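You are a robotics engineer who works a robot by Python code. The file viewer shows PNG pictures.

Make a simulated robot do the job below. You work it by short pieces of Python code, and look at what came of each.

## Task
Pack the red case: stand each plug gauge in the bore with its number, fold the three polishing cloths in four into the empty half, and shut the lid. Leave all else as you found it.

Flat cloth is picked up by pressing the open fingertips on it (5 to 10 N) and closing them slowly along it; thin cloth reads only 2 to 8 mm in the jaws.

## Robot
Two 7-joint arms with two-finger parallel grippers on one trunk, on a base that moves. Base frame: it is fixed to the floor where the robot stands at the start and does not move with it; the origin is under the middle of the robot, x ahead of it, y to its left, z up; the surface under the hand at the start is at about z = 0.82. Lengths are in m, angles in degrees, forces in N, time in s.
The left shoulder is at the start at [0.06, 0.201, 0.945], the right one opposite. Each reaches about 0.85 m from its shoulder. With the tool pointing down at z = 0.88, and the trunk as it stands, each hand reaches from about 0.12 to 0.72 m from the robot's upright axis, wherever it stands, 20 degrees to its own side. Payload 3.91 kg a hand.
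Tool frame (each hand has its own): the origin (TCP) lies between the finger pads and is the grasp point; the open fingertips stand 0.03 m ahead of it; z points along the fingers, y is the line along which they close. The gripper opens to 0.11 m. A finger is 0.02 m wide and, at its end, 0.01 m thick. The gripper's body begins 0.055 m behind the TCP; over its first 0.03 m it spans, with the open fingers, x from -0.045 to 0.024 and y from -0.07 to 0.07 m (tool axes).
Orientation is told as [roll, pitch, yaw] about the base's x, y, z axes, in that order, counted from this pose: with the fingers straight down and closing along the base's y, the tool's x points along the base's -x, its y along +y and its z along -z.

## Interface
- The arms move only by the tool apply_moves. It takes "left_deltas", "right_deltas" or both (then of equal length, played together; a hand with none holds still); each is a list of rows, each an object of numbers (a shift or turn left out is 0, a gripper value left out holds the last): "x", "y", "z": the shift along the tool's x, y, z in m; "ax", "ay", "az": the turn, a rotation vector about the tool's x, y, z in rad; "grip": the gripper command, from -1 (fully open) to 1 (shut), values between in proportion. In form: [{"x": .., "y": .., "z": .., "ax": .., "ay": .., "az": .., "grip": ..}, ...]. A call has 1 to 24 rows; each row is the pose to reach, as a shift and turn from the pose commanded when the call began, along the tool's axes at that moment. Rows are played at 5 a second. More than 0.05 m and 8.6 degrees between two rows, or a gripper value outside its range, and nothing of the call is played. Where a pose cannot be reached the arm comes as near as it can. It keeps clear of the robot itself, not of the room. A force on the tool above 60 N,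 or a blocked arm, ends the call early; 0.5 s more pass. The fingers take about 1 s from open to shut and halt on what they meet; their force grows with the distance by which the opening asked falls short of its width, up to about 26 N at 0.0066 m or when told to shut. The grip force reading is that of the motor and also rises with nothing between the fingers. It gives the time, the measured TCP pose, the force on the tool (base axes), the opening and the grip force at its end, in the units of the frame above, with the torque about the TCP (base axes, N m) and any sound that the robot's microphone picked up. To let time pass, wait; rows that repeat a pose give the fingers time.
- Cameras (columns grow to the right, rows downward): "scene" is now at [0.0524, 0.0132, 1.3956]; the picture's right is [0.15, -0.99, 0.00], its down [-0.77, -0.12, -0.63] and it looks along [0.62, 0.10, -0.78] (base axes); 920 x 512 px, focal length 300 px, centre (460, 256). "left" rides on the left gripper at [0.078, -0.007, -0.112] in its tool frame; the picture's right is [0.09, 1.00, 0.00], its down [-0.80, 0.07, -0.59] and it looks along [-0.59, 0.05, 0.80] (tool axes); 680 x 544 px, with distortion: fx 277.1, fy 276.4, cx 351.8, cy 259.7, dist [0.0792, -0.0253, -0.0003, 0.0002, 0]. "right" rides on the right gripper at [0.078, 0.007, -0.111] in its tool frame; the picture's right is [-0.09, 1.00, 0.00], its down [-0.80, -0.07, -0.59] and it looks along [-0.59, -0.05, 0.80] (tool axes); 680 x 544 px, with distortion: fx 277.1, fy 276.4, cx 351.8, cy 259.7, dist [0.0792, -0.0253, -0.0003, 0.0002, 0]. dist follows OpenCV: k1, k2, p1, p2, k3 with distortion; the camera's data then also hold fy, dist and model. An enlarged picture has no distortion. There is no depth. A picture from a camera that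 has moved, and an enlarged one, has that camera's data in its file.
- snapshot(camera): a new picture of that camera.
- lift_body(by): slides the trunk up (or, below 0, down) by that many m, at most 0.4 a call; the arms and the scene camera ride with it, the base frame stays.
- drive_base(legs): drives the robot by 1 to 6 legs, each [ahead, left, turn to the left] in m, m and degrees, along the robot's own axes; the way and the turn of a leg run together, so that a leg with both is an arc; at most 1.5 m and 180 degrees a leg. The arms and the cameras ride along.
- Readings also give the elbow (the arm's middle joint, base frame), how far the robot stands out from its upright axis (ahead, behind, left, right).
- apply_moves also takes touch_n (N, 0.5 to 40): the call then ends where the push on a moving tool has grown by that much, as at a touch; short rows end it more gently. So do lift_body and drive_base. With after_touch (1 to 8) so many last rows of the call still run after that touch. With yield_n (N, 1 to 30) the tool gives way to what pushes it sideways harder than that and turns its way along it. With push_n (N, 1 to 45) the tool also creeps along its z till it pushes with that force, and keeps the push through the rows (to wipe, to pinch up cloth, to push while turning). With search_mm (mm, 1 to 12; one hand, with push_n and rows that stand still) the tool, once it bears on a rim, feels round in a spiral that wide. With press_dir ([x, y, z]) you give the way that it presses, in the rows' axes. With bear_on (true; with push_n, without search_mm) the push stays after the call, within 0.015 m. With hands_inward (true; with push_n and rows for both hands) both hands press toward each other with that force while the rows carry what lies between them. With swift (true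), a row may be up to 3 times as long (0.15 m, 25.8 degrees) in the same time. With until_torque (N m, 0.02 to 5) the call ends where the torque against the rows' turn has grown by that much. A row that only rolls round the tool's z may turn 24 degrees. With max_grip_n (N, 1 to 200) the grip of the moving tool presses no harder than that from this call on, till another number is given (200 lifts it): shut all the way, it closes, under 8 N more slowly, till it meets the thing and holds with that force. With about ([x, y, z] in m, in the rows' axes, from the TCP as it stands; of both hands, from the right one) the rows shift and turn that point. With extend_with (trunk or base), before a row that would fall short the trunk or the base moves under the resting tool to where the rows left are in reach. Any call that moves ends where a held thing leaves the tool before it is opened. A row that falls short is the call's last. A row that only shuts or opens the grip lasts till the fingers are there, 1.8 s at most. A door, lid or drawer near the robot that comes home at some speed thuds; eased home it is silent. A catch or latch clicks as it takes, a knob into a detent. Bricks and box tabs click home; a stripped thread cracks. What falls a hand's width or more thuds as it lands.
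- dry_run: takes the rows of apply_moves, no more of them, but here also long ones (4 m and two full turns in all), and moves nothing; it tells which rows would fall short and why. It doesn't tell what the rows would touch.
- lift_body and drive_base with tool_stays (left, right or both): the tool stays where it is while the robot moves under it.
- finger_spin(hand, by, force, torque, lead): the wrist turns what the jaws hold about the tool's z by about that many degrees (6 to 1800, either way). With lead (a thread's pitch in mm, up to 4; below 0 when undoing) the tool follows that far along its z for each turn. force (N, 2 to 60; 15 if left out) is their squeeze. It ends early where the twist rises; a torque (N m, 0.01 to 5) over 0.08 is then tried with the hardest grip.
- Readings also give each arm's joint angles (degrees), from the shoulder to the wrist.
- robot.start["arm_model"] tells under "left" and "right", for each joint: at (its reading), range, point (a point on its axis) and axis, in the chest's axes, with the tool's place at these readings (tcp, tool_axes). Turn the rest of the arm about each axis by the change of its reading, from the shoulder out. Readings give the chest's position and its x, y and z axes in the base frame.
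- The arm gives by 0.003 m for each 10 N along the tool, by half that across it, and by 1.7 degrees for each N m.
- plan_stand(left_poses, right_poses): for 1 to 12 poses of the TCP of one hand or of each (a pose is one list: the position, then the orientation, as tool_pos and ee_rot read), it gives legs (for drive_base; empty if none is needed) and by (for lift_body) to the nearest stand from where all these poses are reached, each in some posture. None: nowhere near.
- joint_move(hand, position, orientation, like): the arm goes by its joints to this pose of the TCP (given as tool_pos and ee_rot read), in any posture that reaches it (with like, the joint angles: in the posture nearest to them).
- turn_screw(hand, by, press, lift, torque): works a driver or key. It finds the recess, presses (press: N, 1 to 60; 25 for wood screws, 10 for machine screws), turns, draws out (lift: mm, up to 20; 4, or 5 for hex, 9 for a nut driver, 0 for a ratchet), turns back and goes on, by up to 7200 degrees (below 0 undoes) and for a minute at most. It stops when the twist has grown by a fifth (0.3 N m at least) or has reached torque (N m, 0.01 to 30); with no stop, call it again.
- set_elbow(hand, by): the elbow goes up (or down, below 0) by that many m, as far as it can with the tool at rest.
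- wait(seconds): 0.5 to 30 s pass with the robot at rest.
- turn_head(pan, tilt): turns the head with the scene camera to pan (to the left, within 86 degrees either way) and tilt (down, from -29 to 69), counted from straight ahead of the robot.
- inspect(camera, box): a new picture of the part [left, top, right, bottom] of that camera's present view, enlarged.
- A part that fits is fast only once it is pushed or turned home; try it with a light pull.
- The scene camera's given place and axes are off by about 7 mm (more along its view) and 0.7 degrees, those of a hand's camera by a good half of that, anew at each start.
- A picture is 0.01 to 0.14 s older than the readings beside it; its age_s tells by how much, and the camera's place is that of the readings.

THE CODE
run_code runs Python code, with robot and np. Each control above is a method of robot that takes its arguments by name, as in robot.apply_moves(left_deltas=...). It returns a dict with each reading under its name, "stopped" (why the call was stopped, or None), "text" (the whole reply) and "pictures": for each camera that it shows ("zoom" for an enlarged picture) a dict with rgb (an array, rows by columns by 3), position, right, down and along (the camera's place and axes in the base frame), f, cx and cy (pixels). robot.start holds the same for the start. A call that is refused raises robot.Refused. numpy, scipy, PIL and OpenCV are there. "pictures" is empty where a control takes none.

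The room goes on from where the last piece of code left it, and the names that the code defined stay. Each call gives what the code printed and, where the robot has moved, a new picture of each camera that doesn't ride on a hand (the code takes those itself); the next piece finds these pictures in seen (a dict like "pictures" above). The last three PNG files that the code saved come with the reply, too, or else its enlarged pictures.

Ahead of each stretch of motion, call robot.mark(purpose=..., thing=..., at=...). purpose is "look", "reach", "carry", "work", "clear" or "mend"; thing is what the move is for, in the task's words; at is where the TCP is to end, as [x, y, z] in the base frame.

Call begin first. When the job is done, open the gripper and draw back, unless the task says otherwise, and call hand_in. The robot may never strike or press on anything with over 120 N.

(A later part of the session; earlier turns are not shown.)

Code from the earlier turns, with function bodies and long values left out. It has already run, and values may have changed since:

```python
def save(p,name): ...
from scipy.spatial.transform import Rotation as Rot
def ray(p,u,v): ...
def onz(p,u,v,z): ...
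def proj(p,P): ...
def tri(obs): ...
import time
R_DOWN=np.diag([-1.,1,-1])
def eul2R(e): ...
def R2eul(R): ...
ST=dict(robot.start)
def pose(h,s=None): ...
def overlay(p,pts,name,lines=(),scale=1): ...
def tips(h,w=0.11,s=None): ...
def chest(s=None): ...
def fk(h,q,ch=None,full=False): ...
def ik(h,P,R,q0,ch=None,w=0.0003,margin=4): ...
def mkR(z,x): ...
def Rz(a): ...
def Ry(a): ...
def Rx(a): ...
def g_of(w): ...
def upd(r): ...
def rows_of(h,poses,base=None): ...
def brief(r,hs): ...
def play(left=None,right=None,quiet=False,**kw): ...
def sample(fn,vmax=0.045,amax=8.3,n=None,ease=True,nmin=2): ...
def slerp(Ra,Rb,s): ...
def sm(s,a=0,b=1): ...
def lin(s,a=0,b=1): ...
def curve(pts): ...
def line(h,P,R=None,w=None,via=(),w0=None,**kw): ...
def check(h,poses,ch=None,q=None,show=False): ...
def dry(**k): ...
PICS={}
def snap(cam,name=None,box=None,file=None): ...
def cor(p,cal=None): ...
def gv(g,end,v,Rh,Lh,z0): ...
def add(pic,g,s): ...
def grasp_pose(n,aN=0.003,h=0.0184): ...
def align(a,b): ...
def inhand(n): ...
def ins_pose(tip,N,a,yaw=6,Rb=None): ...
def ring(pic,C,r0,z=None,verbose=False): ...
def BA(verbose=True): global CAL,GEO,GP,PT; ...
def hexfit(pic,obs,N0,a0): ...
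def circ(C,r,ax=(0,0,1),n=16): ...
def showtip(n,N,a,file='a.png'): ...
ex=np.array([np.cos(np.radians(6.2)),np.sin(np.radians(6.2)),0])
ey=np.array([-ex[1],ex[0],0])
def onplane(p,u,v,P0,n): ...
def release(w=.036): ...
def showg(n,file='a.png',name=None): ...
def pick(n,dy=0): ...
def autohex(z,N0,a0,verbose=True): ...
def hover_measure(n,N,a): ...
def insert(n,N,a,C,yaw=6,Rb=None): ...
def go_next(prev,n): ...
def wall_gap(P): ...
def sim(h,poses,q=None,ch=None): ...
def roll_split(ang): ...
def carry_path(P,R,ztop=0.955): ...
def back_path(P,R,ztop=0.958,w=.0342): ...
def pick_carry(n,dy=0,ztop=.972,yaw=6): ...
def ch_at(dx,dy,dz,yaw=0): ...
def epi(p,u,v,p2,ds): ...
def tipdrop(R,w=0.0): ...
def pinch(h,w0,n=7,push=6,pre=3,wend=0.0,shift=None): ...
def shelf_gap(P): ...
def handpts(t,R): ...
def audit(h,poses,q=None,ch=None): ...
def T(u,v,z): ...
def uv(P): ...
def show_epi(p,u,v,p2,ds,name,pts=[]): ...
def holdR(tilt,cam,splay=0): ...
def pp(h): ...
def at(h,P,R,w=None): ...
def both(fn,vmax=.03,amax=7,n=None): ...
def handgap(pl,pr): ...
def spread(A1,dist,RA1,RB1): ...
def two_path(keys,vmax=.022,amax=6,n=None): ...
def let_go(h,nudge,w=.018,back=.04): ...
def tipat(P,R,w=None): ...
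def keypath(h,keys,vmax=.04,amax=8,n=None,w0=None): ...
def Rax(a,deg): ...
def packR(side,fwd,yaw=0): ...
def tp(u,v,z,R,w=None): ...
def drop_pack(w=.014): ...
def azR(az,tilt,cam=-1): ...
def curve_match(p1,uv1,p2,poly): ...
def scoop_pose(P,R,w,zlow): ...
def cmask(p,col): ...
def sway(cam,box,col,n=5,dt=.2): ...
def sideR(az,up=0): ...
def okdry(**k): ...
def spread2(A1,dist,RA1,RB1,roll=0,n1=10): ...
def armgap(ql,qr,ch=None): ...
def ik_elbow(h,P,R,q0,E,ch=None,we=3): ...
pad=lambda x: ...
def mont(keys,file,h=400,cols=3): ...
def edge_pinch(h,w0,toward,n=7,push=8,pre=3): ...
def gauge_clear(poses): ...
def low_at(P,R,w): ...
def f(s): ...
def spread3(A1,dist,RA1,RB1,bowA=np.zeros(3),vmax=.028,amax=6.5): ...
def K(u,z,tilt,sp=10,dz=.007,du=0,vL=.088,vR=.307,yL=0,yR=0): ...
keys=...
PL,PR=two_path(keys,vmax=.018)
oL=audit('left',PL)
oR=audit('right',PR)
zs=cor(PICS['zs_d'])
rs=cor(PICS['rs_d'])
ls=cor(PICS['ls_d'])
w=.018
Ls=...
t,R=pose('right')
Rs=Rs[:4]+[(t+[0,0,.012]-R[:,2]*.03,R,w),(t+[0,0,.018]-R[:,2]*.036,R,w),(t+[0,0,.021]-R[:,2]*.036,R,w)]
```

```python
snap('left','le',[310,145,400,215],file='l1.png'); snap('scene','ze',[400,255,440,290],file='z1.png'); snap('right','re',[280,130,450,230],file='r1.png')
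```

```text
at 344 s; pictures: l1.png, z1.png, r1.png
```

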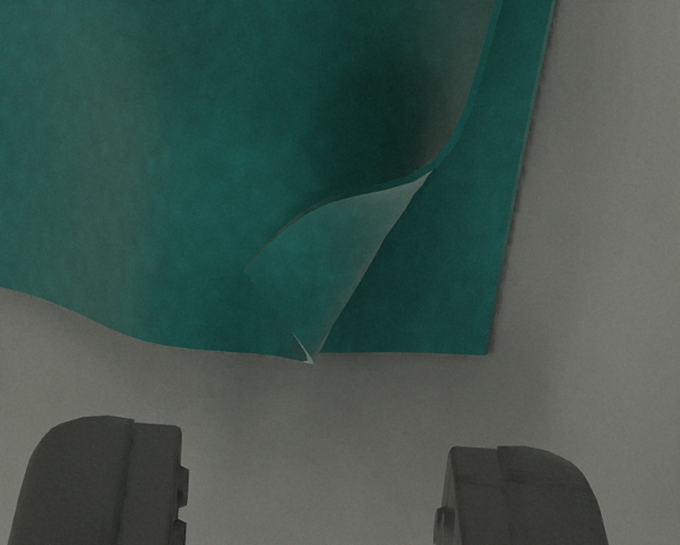

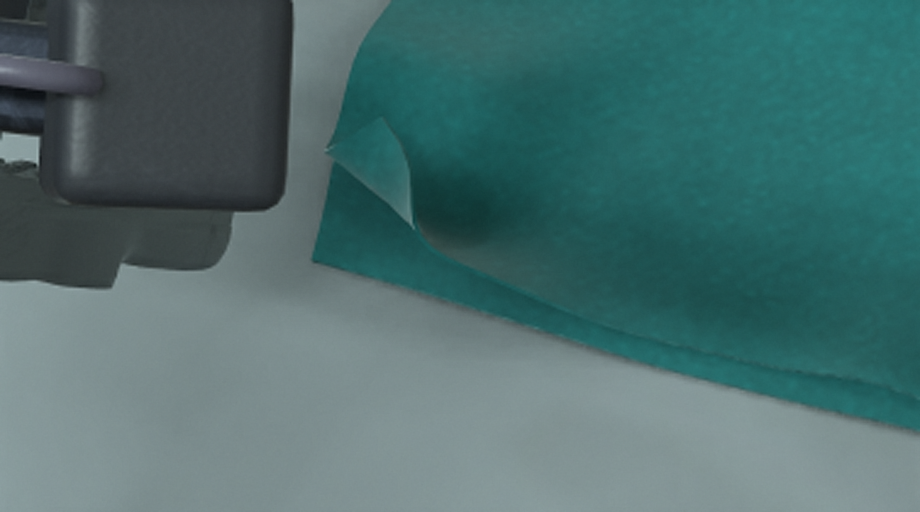

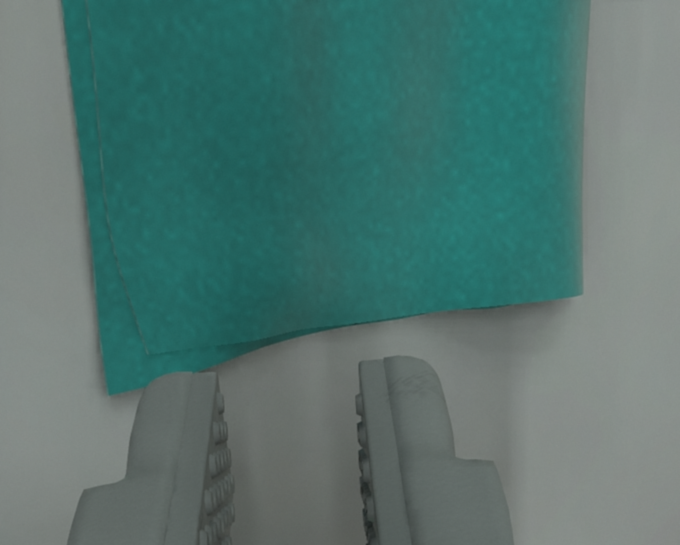

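```python
le=cor(PICS['le']); ze=cor(PICS['ze']); re_=cor(PICS['re'])
for nm,a,b in [('tip',(383,118),(245,271)),('left base',(326,151),(313,363)),('low corner',(312,261),(489,354)),('right',(413,229),(432,171))]:
    P_,e=tri([(ze,*a),(le,*b)]); print(nm,uv(P_),e)
for nm,px,z in [('lowNR',(110,395),.822),('upNR',(147,354),.824),('mid',(300,333),.824),('midlow',(290,340),.822),('FR',(582,295),.83),('up near',(100,170),.824),('low near',(80,170),.822)]: print(nm,uv(onz(re_,*px,z)))
```

```text
tip [0.1415 0.0892 0.8446] [array([ 0. , -2.4]), array([ 4.2, -0.8])]
left base [0.1368 0.0808 0.8392] [array([ 0.5, -2.3]), array([3.9, 0. ])]
low corner [0.124  0.0822 0.8278] [array([ 3.4, -3.8]), array([6.8, 4.4])]
right [0.1242 0.1003 0.842 ] [array([ 1. , -2.1]), array([4. , 0.9])]
lowNR [0.1169 0.3285 0.822 ]
upNR [0.1249 0.322  0.824 ]
mid [0.1602 0.3253 0.824 ]
midlow [0.1589 0.3268 0.822 ]
FR [0.2379 0.3315 0.83  ]
up near [0.1209 0.2886 0.824 ]
low near [0.118  0.2883 0.822 ]
at 344 s; pictures: none, as the robot has not moved
```

```python
RE=Rz(3.9)@R_DOWN; Pe=T(.179,.3185,.856); R0_=pose('right')[1]
kR=[(T(.145,.325,.915),slerp(R0_,RE,.55),.035),(T(.175,.32,.89),slerp(R0_,RE,.97),.042),(Pe+[0,0,.014],RE,.042),(Pe,RE,.042)]
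RLw=Rz(2)@R_DOWN; kL=[(T(.11,.07,.93),slerp(pose('left')[1],RLw,.5),.02),(T(.135,.075,.95),RLw,.022)]
PR=keypath('right',kR,vmax=.03); PL=keypath('left',kL,n=len(PR))
oL=audit('left',PL); oR=audit('right',PR); print(handgap(PL,PR),min(armgap(a[0],b[0]) for a,b in zip(oL,oR)),okdry(left=PL,right=PR))
for a,b in list(zip(oL,oR))[::3]: print(np.round(a[0]),np.round(a[3][3],2),np.round(b[0]),np.round(b[3][3],2))
print(max(np.degrees(Rot.from_matrix(a[1].T@b[1]).magnitude()) for a,b in zip(PL[:-1],PL[1:])))
```

```text
left n 14 err 0.0274 8.0 shelf arm 0.128 hand 0.131 body z 0.906 step 13 end q [-125.  -39.  -90.  103.  -54.   86.   34.] elbow [0.16 0.59 1.13] wrist [0.43 0.42 1.15]
right n 14 err 0.0001 0.1 shelf arm 0.070 hand 0.136 body z 0.911 step 14 end q [-34.  39. -14.  93. -12.  57.  38.] elbow [ 0.35 -0.02  1.23] wrist [0.54 0.16 1.06]
DRY: left hand would fall short: row 12, 13, 14 (row 12: joint 1 at its end (1 is at the shoulder); short by 0.005 m and 8.0 degrees; another posture of the arm reaches the last pose; with extend_with the robot looks for a place from which the rows are in reach)
0.0835374883028919 0.3023487274383465 False
[-109.    3. -113.  130.    4.   19.   65.] [0.07 0.42 1.27] [-88.  21. -57. 129. -33.  18. 148.] [ 0.18 -0.07  1.28]
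[-114.   -5. -112.  121.  -13.   35.   60.] [0.08 0.46 1.25] [-61.  18. -35. 120. -19.  28. 107.] [ 0.23 -0.09  1.28]
[-124.  -14. -114.  112.  -26.   52.   54.] [0.1  0.5  1.23] [-46.  22. -23. 110. -10.  41.  75.] [ 0.27 -0.08  1.27]
[-125.  -39.  -92.  104.  -52.   80.   57.] [0.16 0.59 1.13] [-39.  29. -17.  99.  -9.  53.  53.] [ 0.31 -0.05  1.26]
[-125.  -39.  -90.  103.  -54.   85.   37.] [0.16 0.59 1.13] [-34.  38. -14.  92. -12.  59.  38.] [ 0.34 -0.02  1.23]
7.397874341439298
at 344 s; pictures: scene
```

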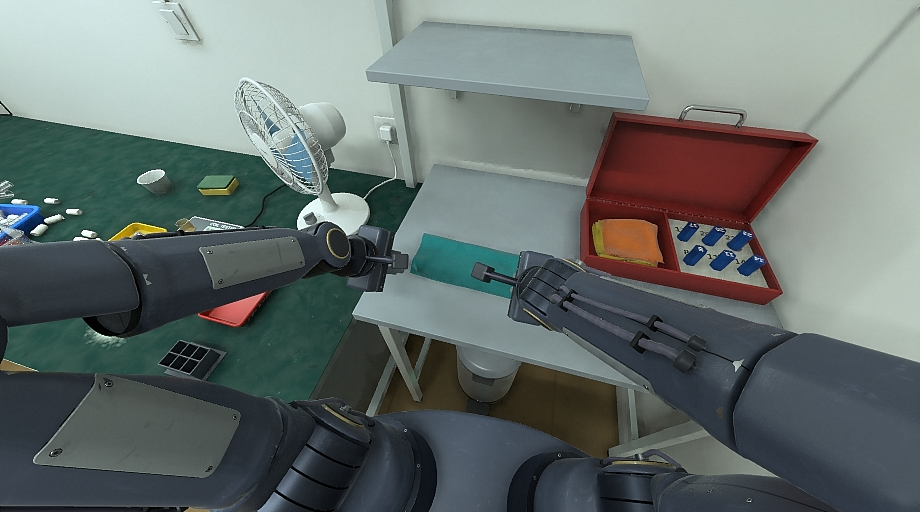

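```python
print(handgap([pose('left')]*len(PR),PR))
robot.mark(purpose='reach',thing='teal polishing cloth',at=[float(x) for x in Pe])
if okdry(right=PR): r=play(right=PR)
print(ST['right_elbow'],uv(pose('right')[0]))
snap('right','r0',file='r0.png')
```

```text
0.0809121790975067
t=347.5 stop=None
  right p=[0.545, 0.1579, 0.8565] e=[0.0, -0.2, 4.1] F=[0.7, -0.2, -0.1] w=0.0406 gf=0.1 q=[-33, 39, -12, 93, -13, 57, 39]
  right joints allow a turn about the tool's z of: [190.0, -240.0]
[0.35, -0.021, 1.231] [0.1797 0.3184 0.8565]
at 348 s; pictures: scene, r0.png
```

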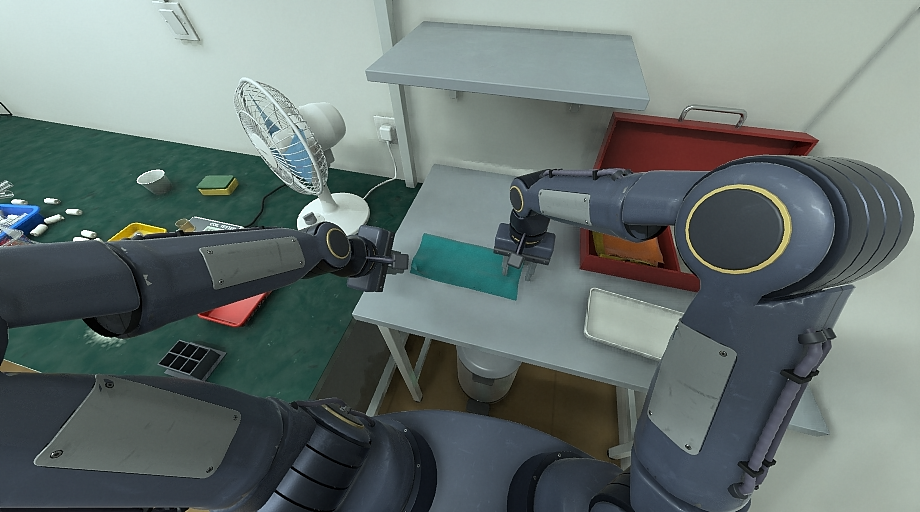

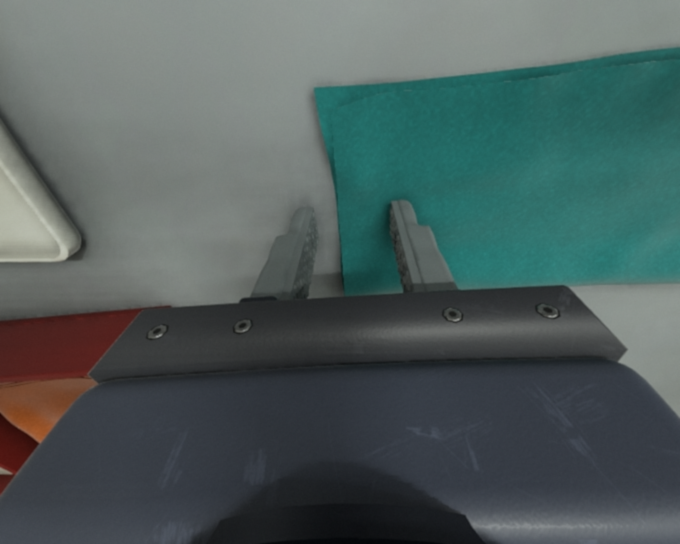

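```python
robot.mark(purpose='work',thing='teal polishing cloth',at=[float(x) for x in T(.18,.298,.851)])
r=edge_pinch('right',.042,RE[:,1],n=6)
snap('right','r0',file='r0.png'); snap('right','r1',[270,70,460,240],file='r1.png'); snap('scene','z0',[400,215,560,315],file='z0.png')
```

```text
t=350.5 stop=None
  right p=[0.5438, 0.1781, 0.8507] e=[-0.1, -0.4, 4.1] F=[0.3, -2.2, 7.4] w=0.0064 gf=5.6 q=[-35, 41, -12, 91, -13, 57, 41]
  right joints allow a turn about the tool's z of: [180.0, -240.0]
at 351 s; pictures: scene, r0.png, r1.png, z0.png
```

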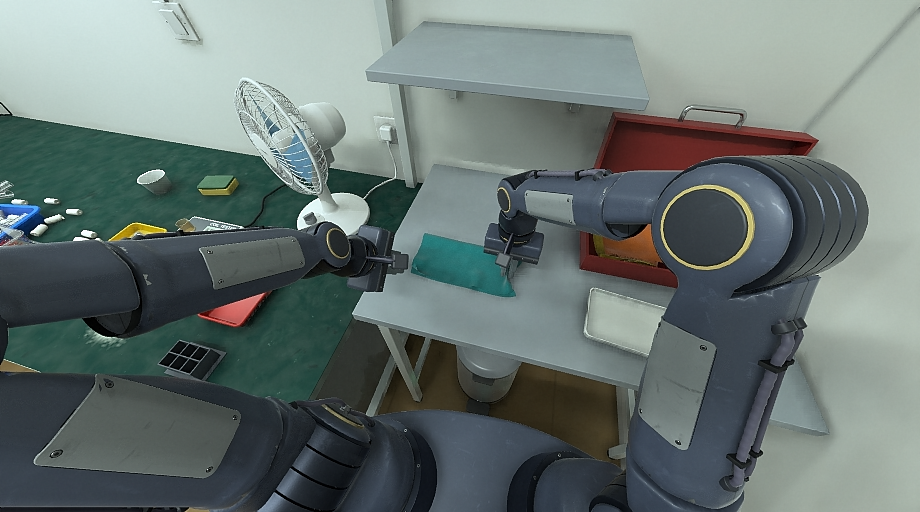

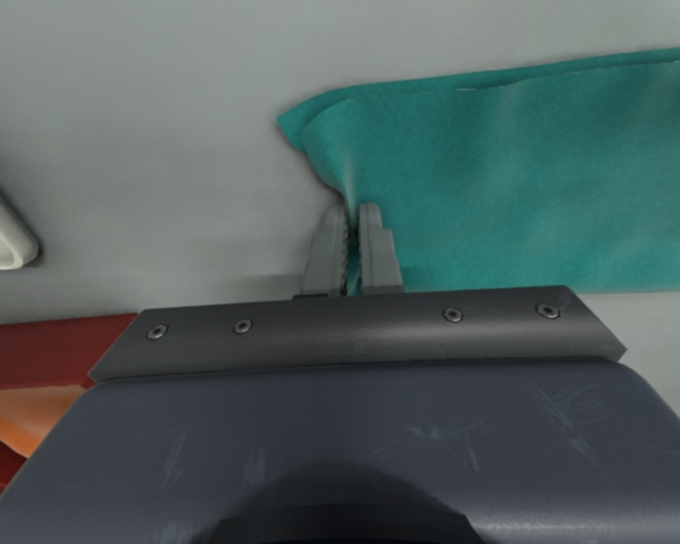

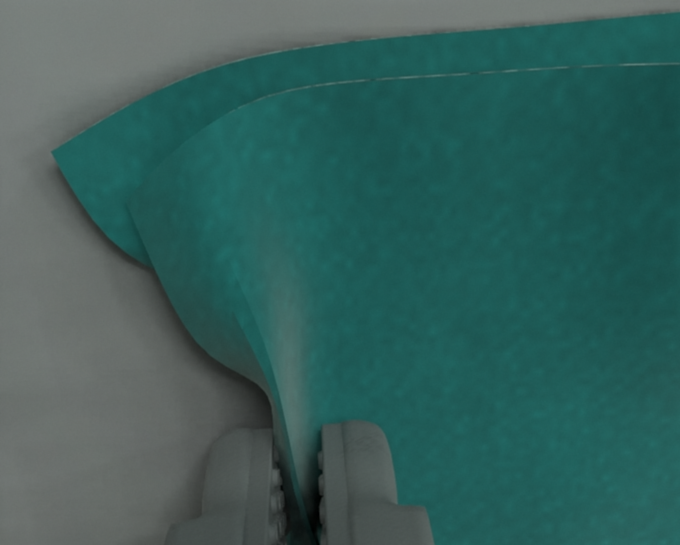

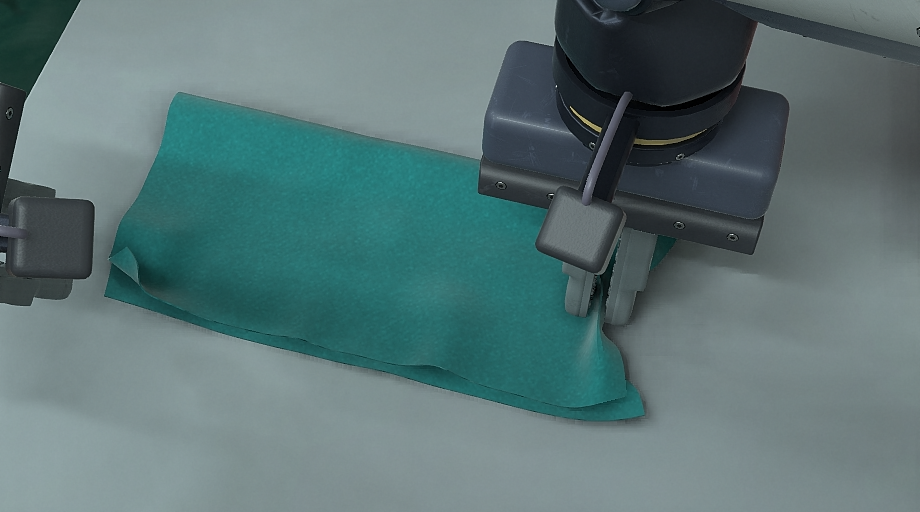

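```python
t,R=pose('right')
r=play(right=[(t,R,.007),(t,R,0.0),(t,R,0.0)])
snap('right','r1',[270,70,460,240],file='r1.png')
```

```text
t=352.1 stop=None
  right p=[0.5435, 0.1785, 0.8513] e=[-0.2, -0.2, 4.1] F=[0.6, -0.4, 0.1] w=0.0046 gf=25.7 q=[-35, 41, -12, 91, -13, 57, 41]
  right joints allow a turn about the tool's z of: [180.0, -240.0]
at 352 s; pictures: scene, r1.png
```

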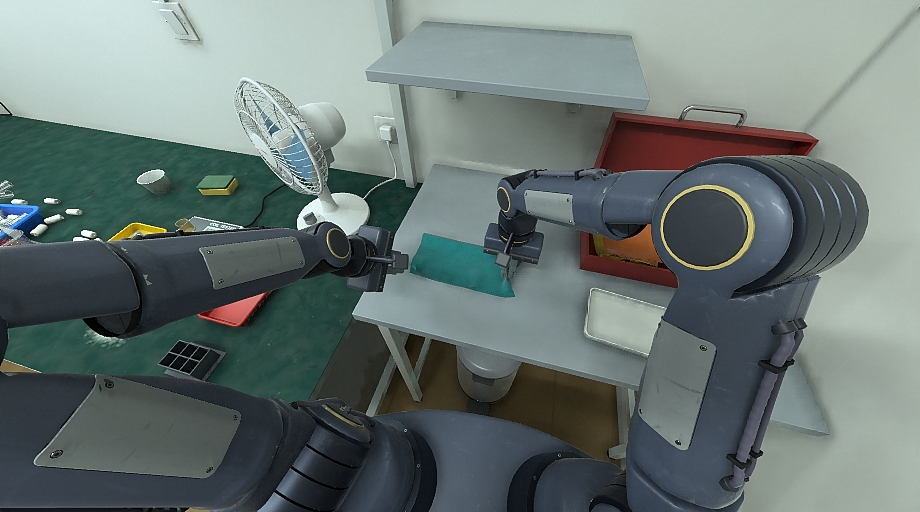

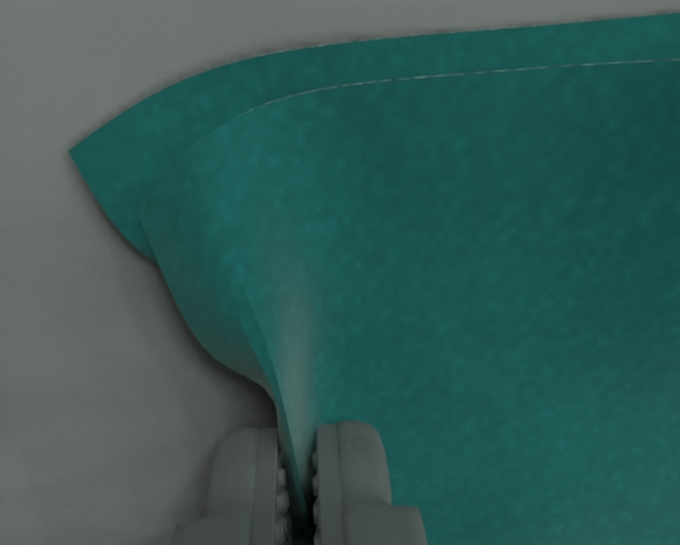

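```python
robot.mark(purpose='carry',thing='teal polishing cloth',at=[float(x) for x in tp(.338,.626,1.115,packR(20,0))[0]])
r=upd(robot.lift_body(by=0.16)); brief(r,['left','right'])
kC=[tp(.165,.33,1.05,packR(8,0,-1)),tp(.165,.43,1.118,packR(18,0)),tp(.24,.565,1.135,packR(20,0)),tp(.33,.622,1.127,packR(20,0)),tp(.340,.628,1.112,packR(20,0))]
PC=keypath('right',kC,vmax=.028); o=audit('right',PC)
print(min(wall_gap(x[3][3]) for x in o),min(wall_gap(x[3][5]) for x in o),min(armgap(ST['left_joint angles'],x[0]) for x in o),okdry(right=PC))
snap('right','r0',file='r0.png'); snap('scene','z0',[400,220,560,345],file='z0.png')
```

```text
t=354.6 stop=None
  left p=[0.4309, 0.3939, 1.0627] e=[-36.3, 7.9, 90.2] F=[0.7, -0.3, 0.0] w=0.0176 gf=0.1 q=[-110, 5, -114, 133, 9, 15, 64]
  right p=[0.5436, 0.1781, 1.0104] e=[-0.2, -0.2, 4.1] F=[0.2, -0.3, -0.4] w=0.0046 gf=25.5 q=[-34, 41, -12, 91, -13, 57, 41]
right n 19 err 0.0001 0.0 shelf arm 0.051 hand 0.055 body z 1.079 step 11 end q [ 12.  46. -15.  32.  12. 101. -15.] elbow [ 0.44 -0.15  1.3 ] wrist [ 0.75 -0.21  1.33]
0.2607945970815681 0.1675243992930689 0.33918491795906636 True
at 355 s; pictures: scene, r0.png, z0.png
```

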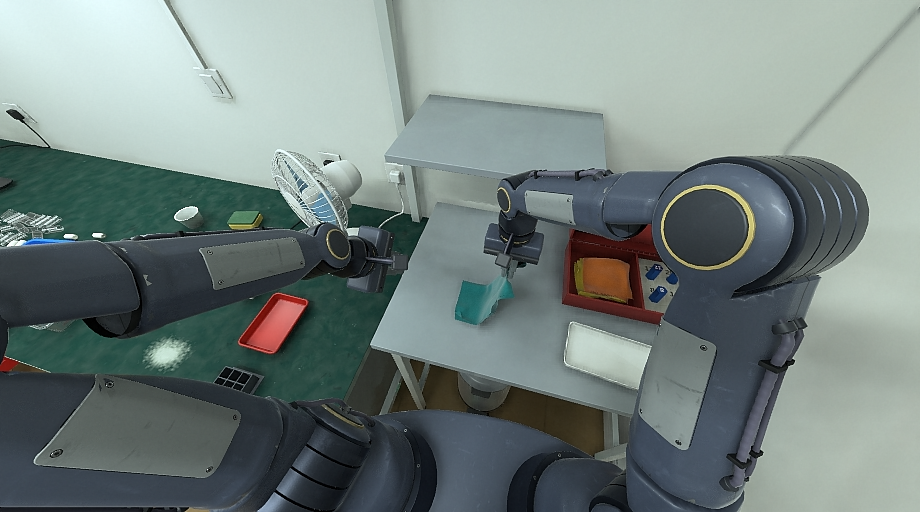

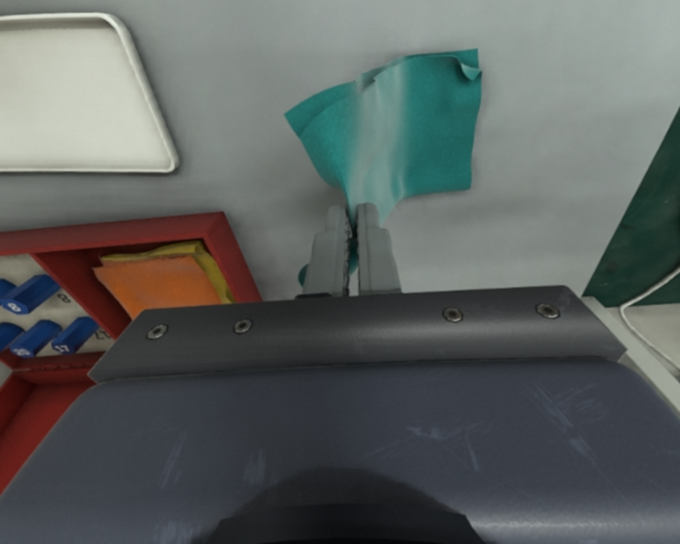

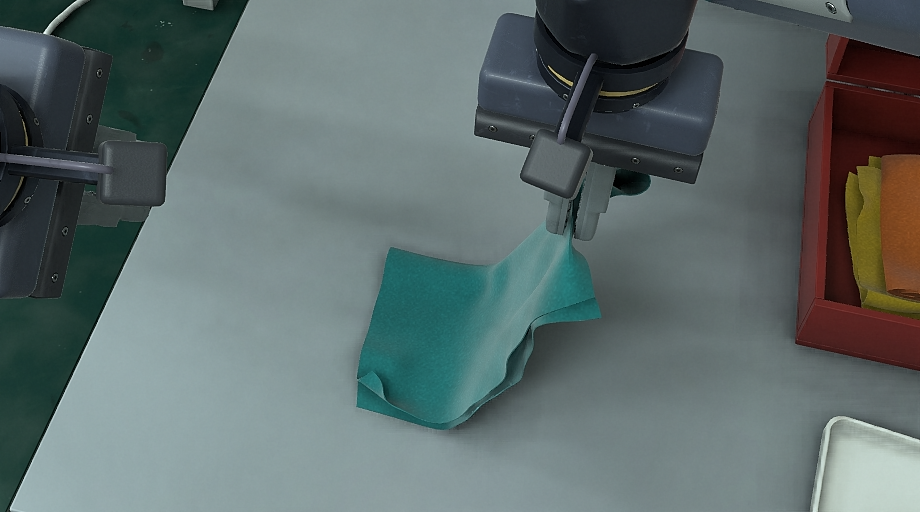

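```python
r=play(right=PC); print(ST['right_elbow'])
time.sleep(1.0)
snap('right','r0',file='r0.png'); snap('right','r1',[250,40,400,240],file='r1.png'); snap('scene','z1',[585,190,705,310],file='z1.png')
```

```text
t=358.9 stop=None
  right p=[0.7387, -0.1439, 1.14] e=[20.0, -0.2, 6.3] F=[-0.1, -0.2, -1.3] w=0.0045 gf=26.3 q=[12, 46, -14, 33, 11, 100, -15]
  right joints allow a turn about the tool's z of: [190.0, -160.0]
[0.438, -0.154, 1.308]
at 360 s; pictures: scene, r0.png, r1.png, z1.png
```

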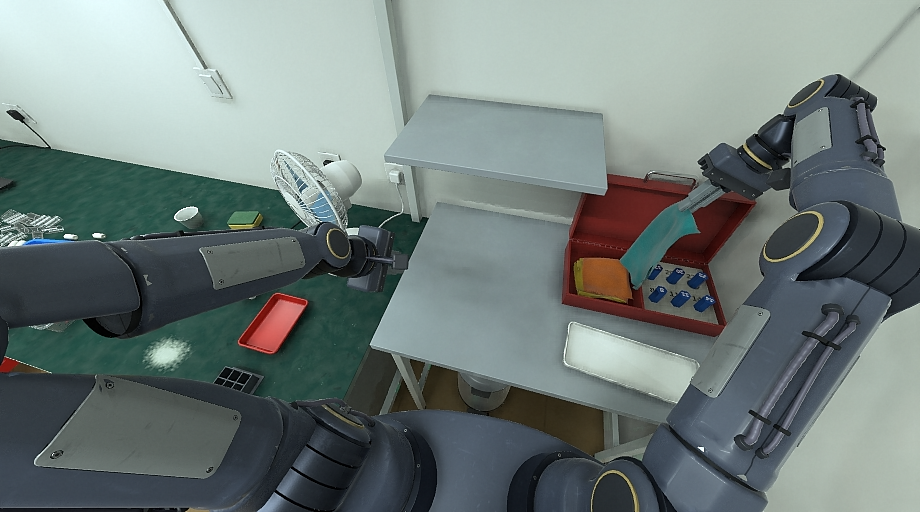

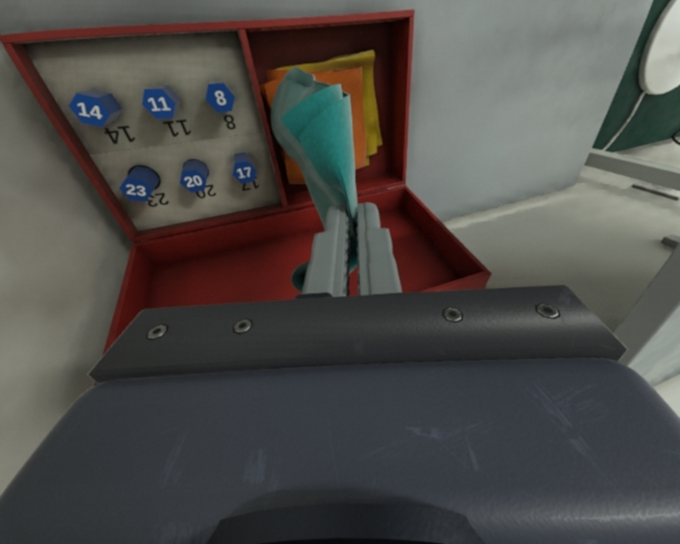

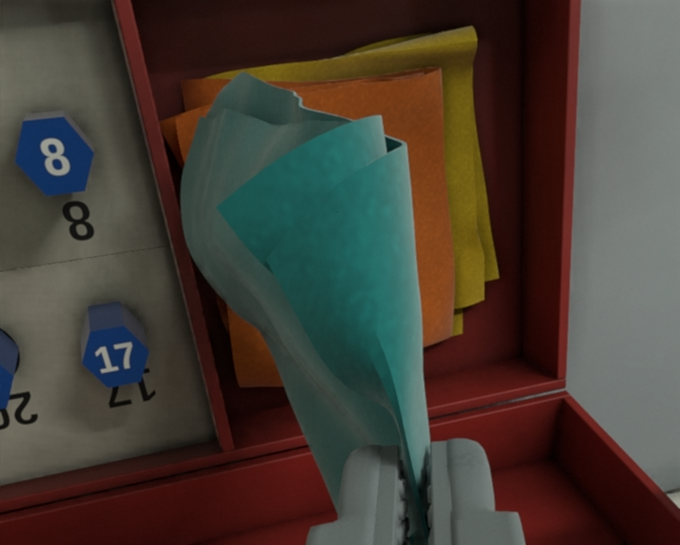

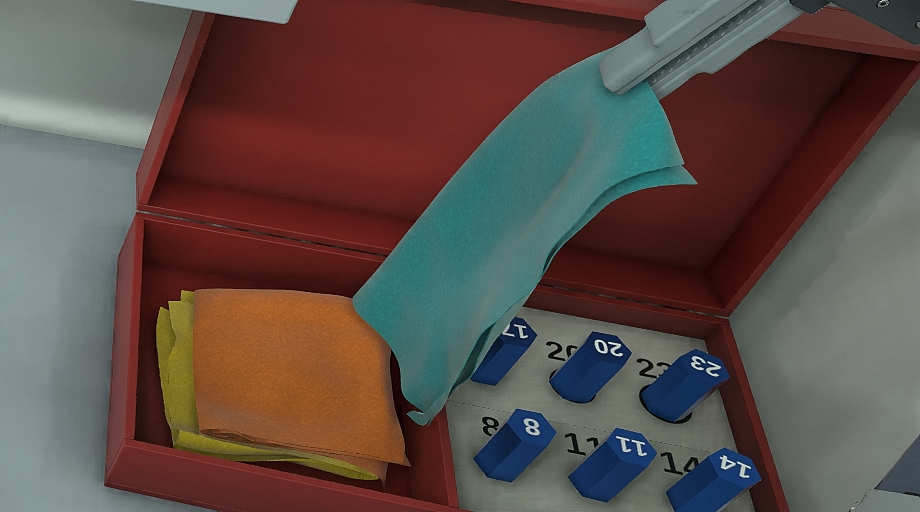

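```python
z1=cor(PICS['z1']); r1=cor(PICS['r1'])
for nm,a,b in [('near low',(422,425),(243,72)),('top A',(683,165),(271,268)),('top B',(697,183),(218,207)),('orange NL',(199,432),(441,69)),('orange NR',(411,467),(162,122)),('orange FL',(195,291),(453,338))]:
    P_,e=tri([(z1,*a),(r1,*b)]); print(nm,uv(P_),e)
for z in(.875,.885): print('far low',uv(onz(z1,354,299,z)),'bulge',[uv(onz(r1,*px,z)) for px in [(208,112),(182,200),(215,285),(262,335)]])
```

```text
near low [0.2733 0.6177 0.904 ] [array([-3.6, -3.5]), array([-6.5, -5.3])]
top A [0.2954 0.6505 1.1079] [array([-0.3, -0.2]), array([-0.8, -0.7])]
top B [0.2862 0.6563 1.1059] [array([0.8, 0.8]), array([2.9, 2. ])]
orange NL [0.2838 0.5132 0.8351] [array([-0.6, -0.8]), array([-1. , -1.1])]
orange NR [0.291  0.6434 0.8347] [array([-1.3, -1.1]), array([-2. , -1.5])]
orange FL [0.4103 0.5117 0.8281] [array([-0.7, -1.6]), array([-1.5, -1.6])]
far low [0.3866 0.6001 0.875 ] bulge [array([0.2875, 0.6273, 0.875 ]), array([0.3166, 0.6449, 0.875 ]), array([0.3511, 0.6392, 0.875 ]), array([0.376 , 0.6232, 0.875 ])]
far low [0.3774 0.5956 0.885 ] bulge [array([0.2869, 0.6285, 0.885 ]), array([0.3152, 0.6456, 0.885 ]), array([0.3488, 0.6401, 0.885 ]), array([0.3729, 0.6245, 0.885 ])]
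at 360 s; pictures: none, as the robot has not moved
```

```python
kD=[tp(.344,.624,1.09,packR(20,0)),tp(.345,.622,1.068,packR(21,0)),tp(.345,.601,1.049,packR(22,0)),tp(.345,.55,1.016,packR(24,0)),tp(.345,.501,.98,packR(26,0)),tp(.345,.482,.962,packR(27,0))]
PD=keypath('right',kD,vmax=.017); o=audit('right',PD)
robot.mark(purpose='work',thing='teal polishing cloth',at=[float(x) for x in PD[-1][0]])
if okdry(right=PD): r=play(right=PD)
snap('right','r0',file='r0.png'); snap('scene','z0',[545,210,685,320],file='z0.png'); snap('right','r1',[0,40,400,320],file='r1.png')
```

```text
right n 14 err 0.0000 0.0 shelf arm 0.083 hand 0.053 body z 1.006 step 3 end q [  5.  50. -11.  61.  16.  69. -12.] elbow [ 0.45 -0.12  1.3 ] wrist [ 0.74 -0.09  1.17]
t=363.6 stop=None
  right p=[0.7291, 0.001, 0.9889] e=[27.0, 0.0, 6.2] F=[-0.1, 0.0, -1.7] w=0.0045 gf=25.8 q=[5, 50, -12, 61, 17, 69, -13]
  right joints allow a turn about the tool's z of: [200.0, -180.0]
at 364 s; pictures: scene, r0.png, z0.png, r1.png
```

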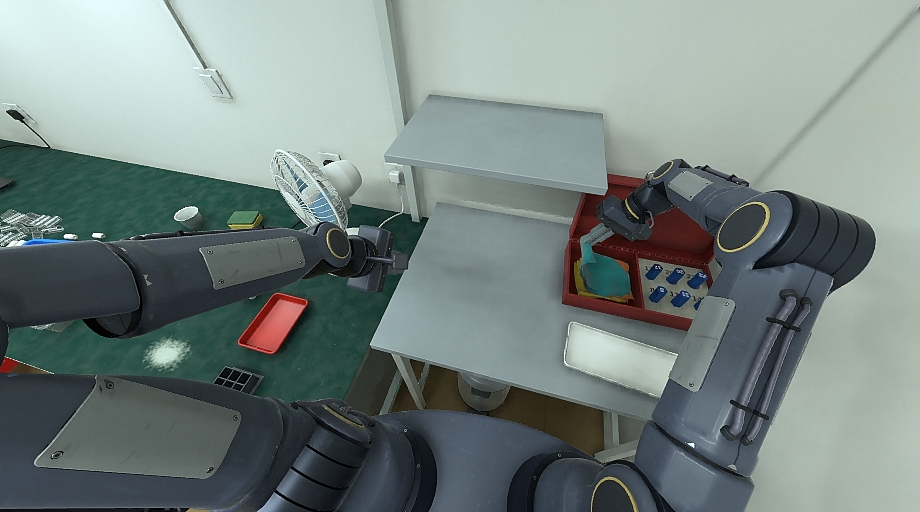

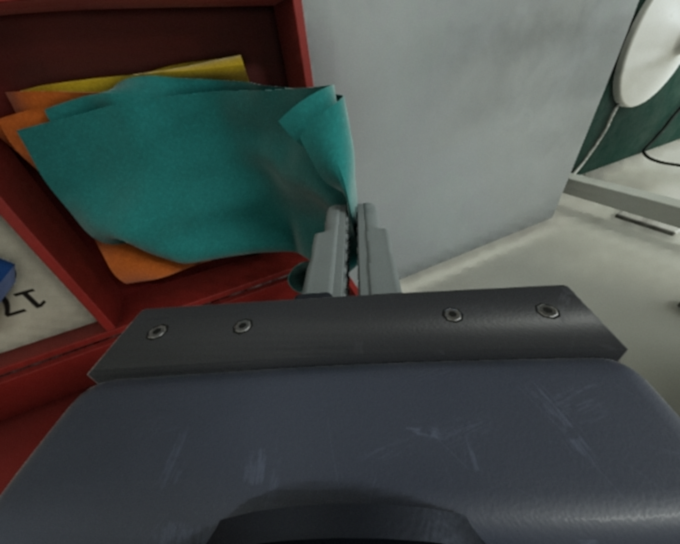

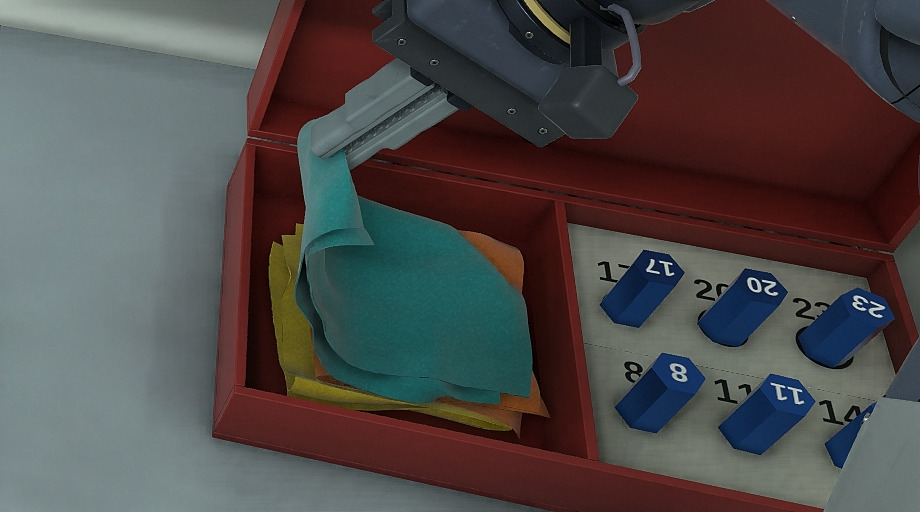

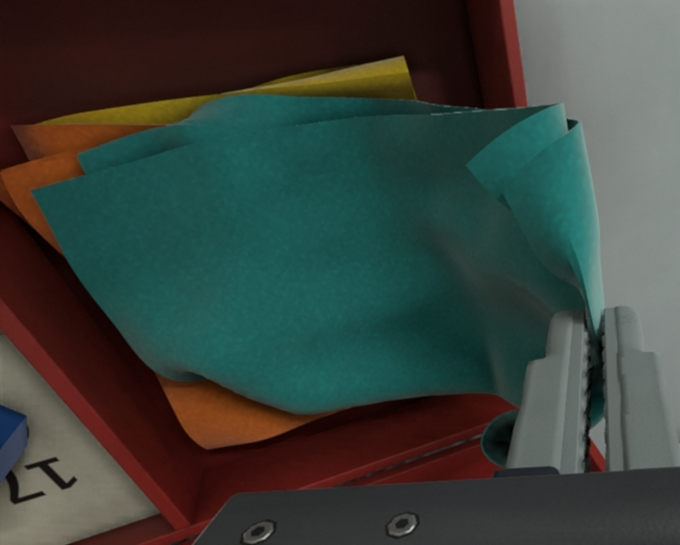

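```python
z0=cor(PICS['z0']); r1=cor(PICS['r1'])
for a,b in [((531,397),(32,190)),((498,405),(79,154)),((522,295),(160,377)),((455,228),(305,414))]:
    P_,e=tri([(z0,*a),(r1,*b)]); print(uv(P_),e,uv(onz(r1,*b,.843)))
snap('right','r2',[60,170,260,300],file='r1.png'); snap('scene','z1',[595,245,645,305],file='z1.png')
```

```text
[0.2952 0.6314 0.8435] [array([-1.8, -0.2]), array([-3.8,  0.1])] [0.2953 0.6306 0.843 ]
[0.287  0.6142 0.8405] [array([-1.1, -0.2]), array([-2.3, -0.2])] [0.2869 0.6128 0.843 ]
[0.3691 0.6318 0.8452] [array([-1.3, -0.2]), array([-2. ,  0.4])] [0.37   0.6319 0.843 ]
[0.3928 0.5851 0.8684] [array([-1.5, -1. ]), array([-2.5, -0.4])] [0.4075 0.5894 0.843 ]
at 364 s; pictures: r1.png, z1.png
```

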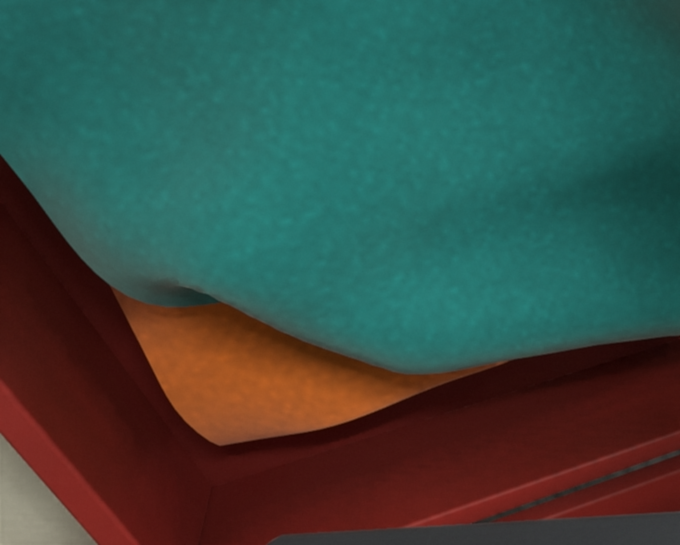

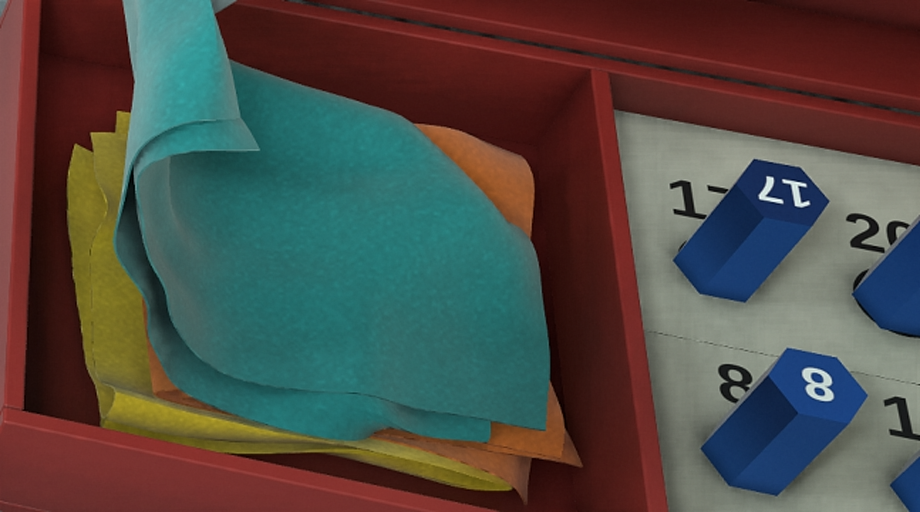

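```python
kD=[tp(.342,.46,.961,packR(30,0)),tp(.339,.441,.960,packR(32,0))]
PD=keypath('right',kD,vmax=.011); o=audit('right',PD)
robot.mark(purpose='mend',thing='teal polishing cloth',at=[float(x) for x in PD[-1][0]])
if okdry(right=PD): r=play(right=PD)
snap('right','r0',file='r0.png'); snap('scene','z0',[545,210,685,320],file='z0.png'); snap('right','r1',[0,40,400,320],file='r1.png')
```

```text
right n 5 err 0.0000 0.0 shelf arm 0.061 hand 0.042 body z 0.995 step 1 end q [  4.  50.  -9.  64.  21.  66. -13.] elbow [ 0.45 -0.11  1.3 ] wrist [ 0.73 -0.07  1.16]
t=365.1 stop=None
  right p=[0.718, 0.0364, 0.9858] e=[32.4, -0.1, 6.1] F=[-0.1, -0.1, -1.9] w=0.0043 gf=25.8 q=[4, 50, -8, 65, 21, 66, -13]
  right joints allow a turn about the tool's z of: [200.0, -190.0]
at 365 s; pictures: scene, r0.png, z0.png, r1.png
```

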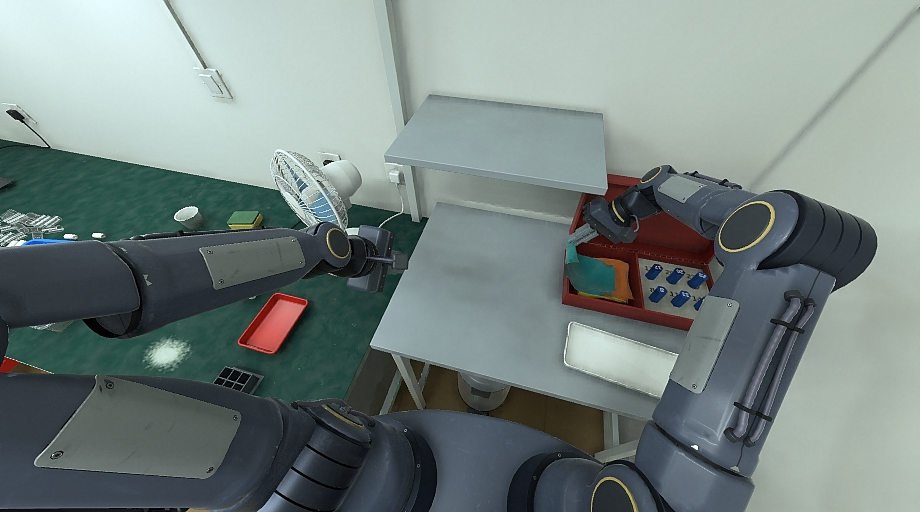

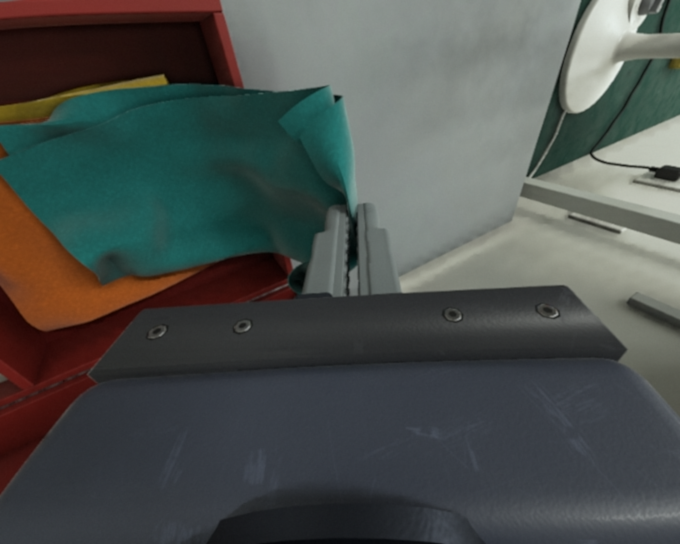

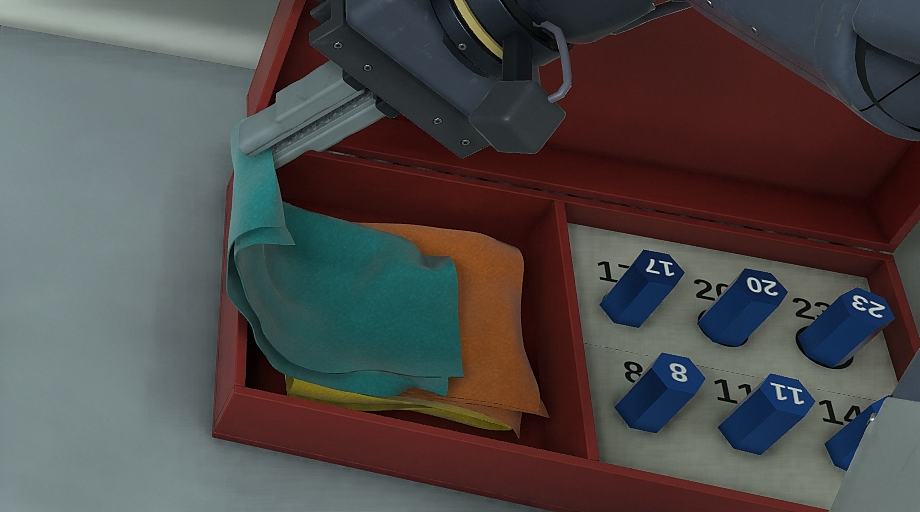

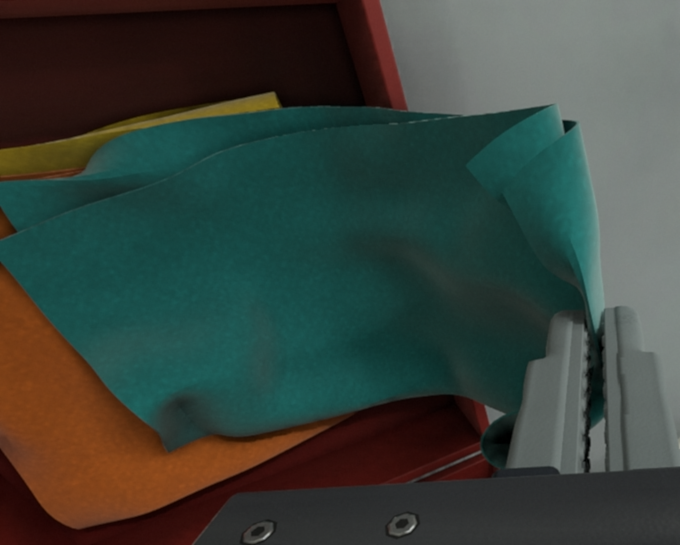

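```python
z0=cor(PICS['z0']); r1=cor(PICS['r1']); r0=cor(PICS['r0'])
for a,b in [((452,257),(167,452)),((459,305),(75,350))]:
    P_,e=tri([(z0,*a),(r1,*b)]); print(uv(P_),e,uv(onz(r1,*b,.841)))
for px in [(463,377),(448,393),(459,305),(452,257),(400,237),(330,222),(370,397)]: print(px,uv(onz(z0,*px,.842)))
print('rim',[uv(onz(z0,*px,.869)) for px in [(245,388),(256,146),(586,460),(557,200)]])
print('orange',[uv(onz(z0,*px,.835)) for px in [(550,416),(523,255)]])
```

```text
[0.3871 0.5909 0.8472] [array([-1.5, -0.5]), array([-2.6,  0.6])] [0.3905 0.5921 0.841 ]
[0.3291 0.5837 0.8724] [array([ 0.6, -0. ]), array([ 1.5, -0.4])] [0.3389 0.5948 0.841 ]
(463, 377) [0.3007 0.5955 0.842 ]
(448, 393) [0.287  0.5864 0.842 ]
(459, 305) [0.3542 0.5962 0.842 ]
(452, 257) [0.3916 0.594  0.842 ]
(400, 237) [0.4    0.5629 0.842 ]
(330, 222) [0.4015 0.5199 0.842 ]
(370, 397) [0.2728 0.5424 0.842 ]
rim [array([0.2419, 0.4651, 0.869 ]), array([0.4299, 0.4654, 0.869 ]), array([0.2417, 0.6455, 0.869 ]), array([0.4307, 0.6482, 0.869 ])]
orange [array([0.2908, 0.6459, 0.835 ]), array([0.4107, 0.6405, 0.835 ])]
at 365 s; pictures: none, as the robot has not moved
```

```python
kE=[tp(.341,.472,.961,packR(33,0)),tp(.342,.502,.945,packR(34,0)),tp(.343,.533,.92,packR(34,0)),tp(.343,.56,.893,packR(32,0)),tp(.343,.575,.874,packR(28,0)),tp(.343,.581,.862,packR(25,0))]
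PE=keypath('right',kE,vmax=.015); audit('right',PE); print(gauge_clear(PE))
robot.mark(purpose='work',thing='teal polishing cloth',at=[float(x) for x in PE[-1][0]])
if okdry(right=PE): r=play(right=PE)
snap('right','r0',file='r0.png'); snap('scene','z0',[555,230,675,320],file='z0.png')
```

```text
right n 13 err 0.0000 0.0 shelf arm 0.072 hand 0.046 body z 0.909 step 2 end q [ 17.  59. -12.  55.  17.  67. -25.] elbow [ 0.48 -0.16  1.24] wrist [ 0.75 -0.18  1.07]
0.0165
t=368.2 stop=None
  right p=[0.7375, -0.0984, 0.8896] e=[24.9, 0.2, 6.2] F=[-0.1, -0.2, -1.0] w=0.0045 gf=25.7 q=[17, 59, -12, 56, 16, 67, -24]
  right joints allow a turn about the tool's z of: [210.0, -170.0]
at 368 s; pictures: scene, r0.png, z0.png
```

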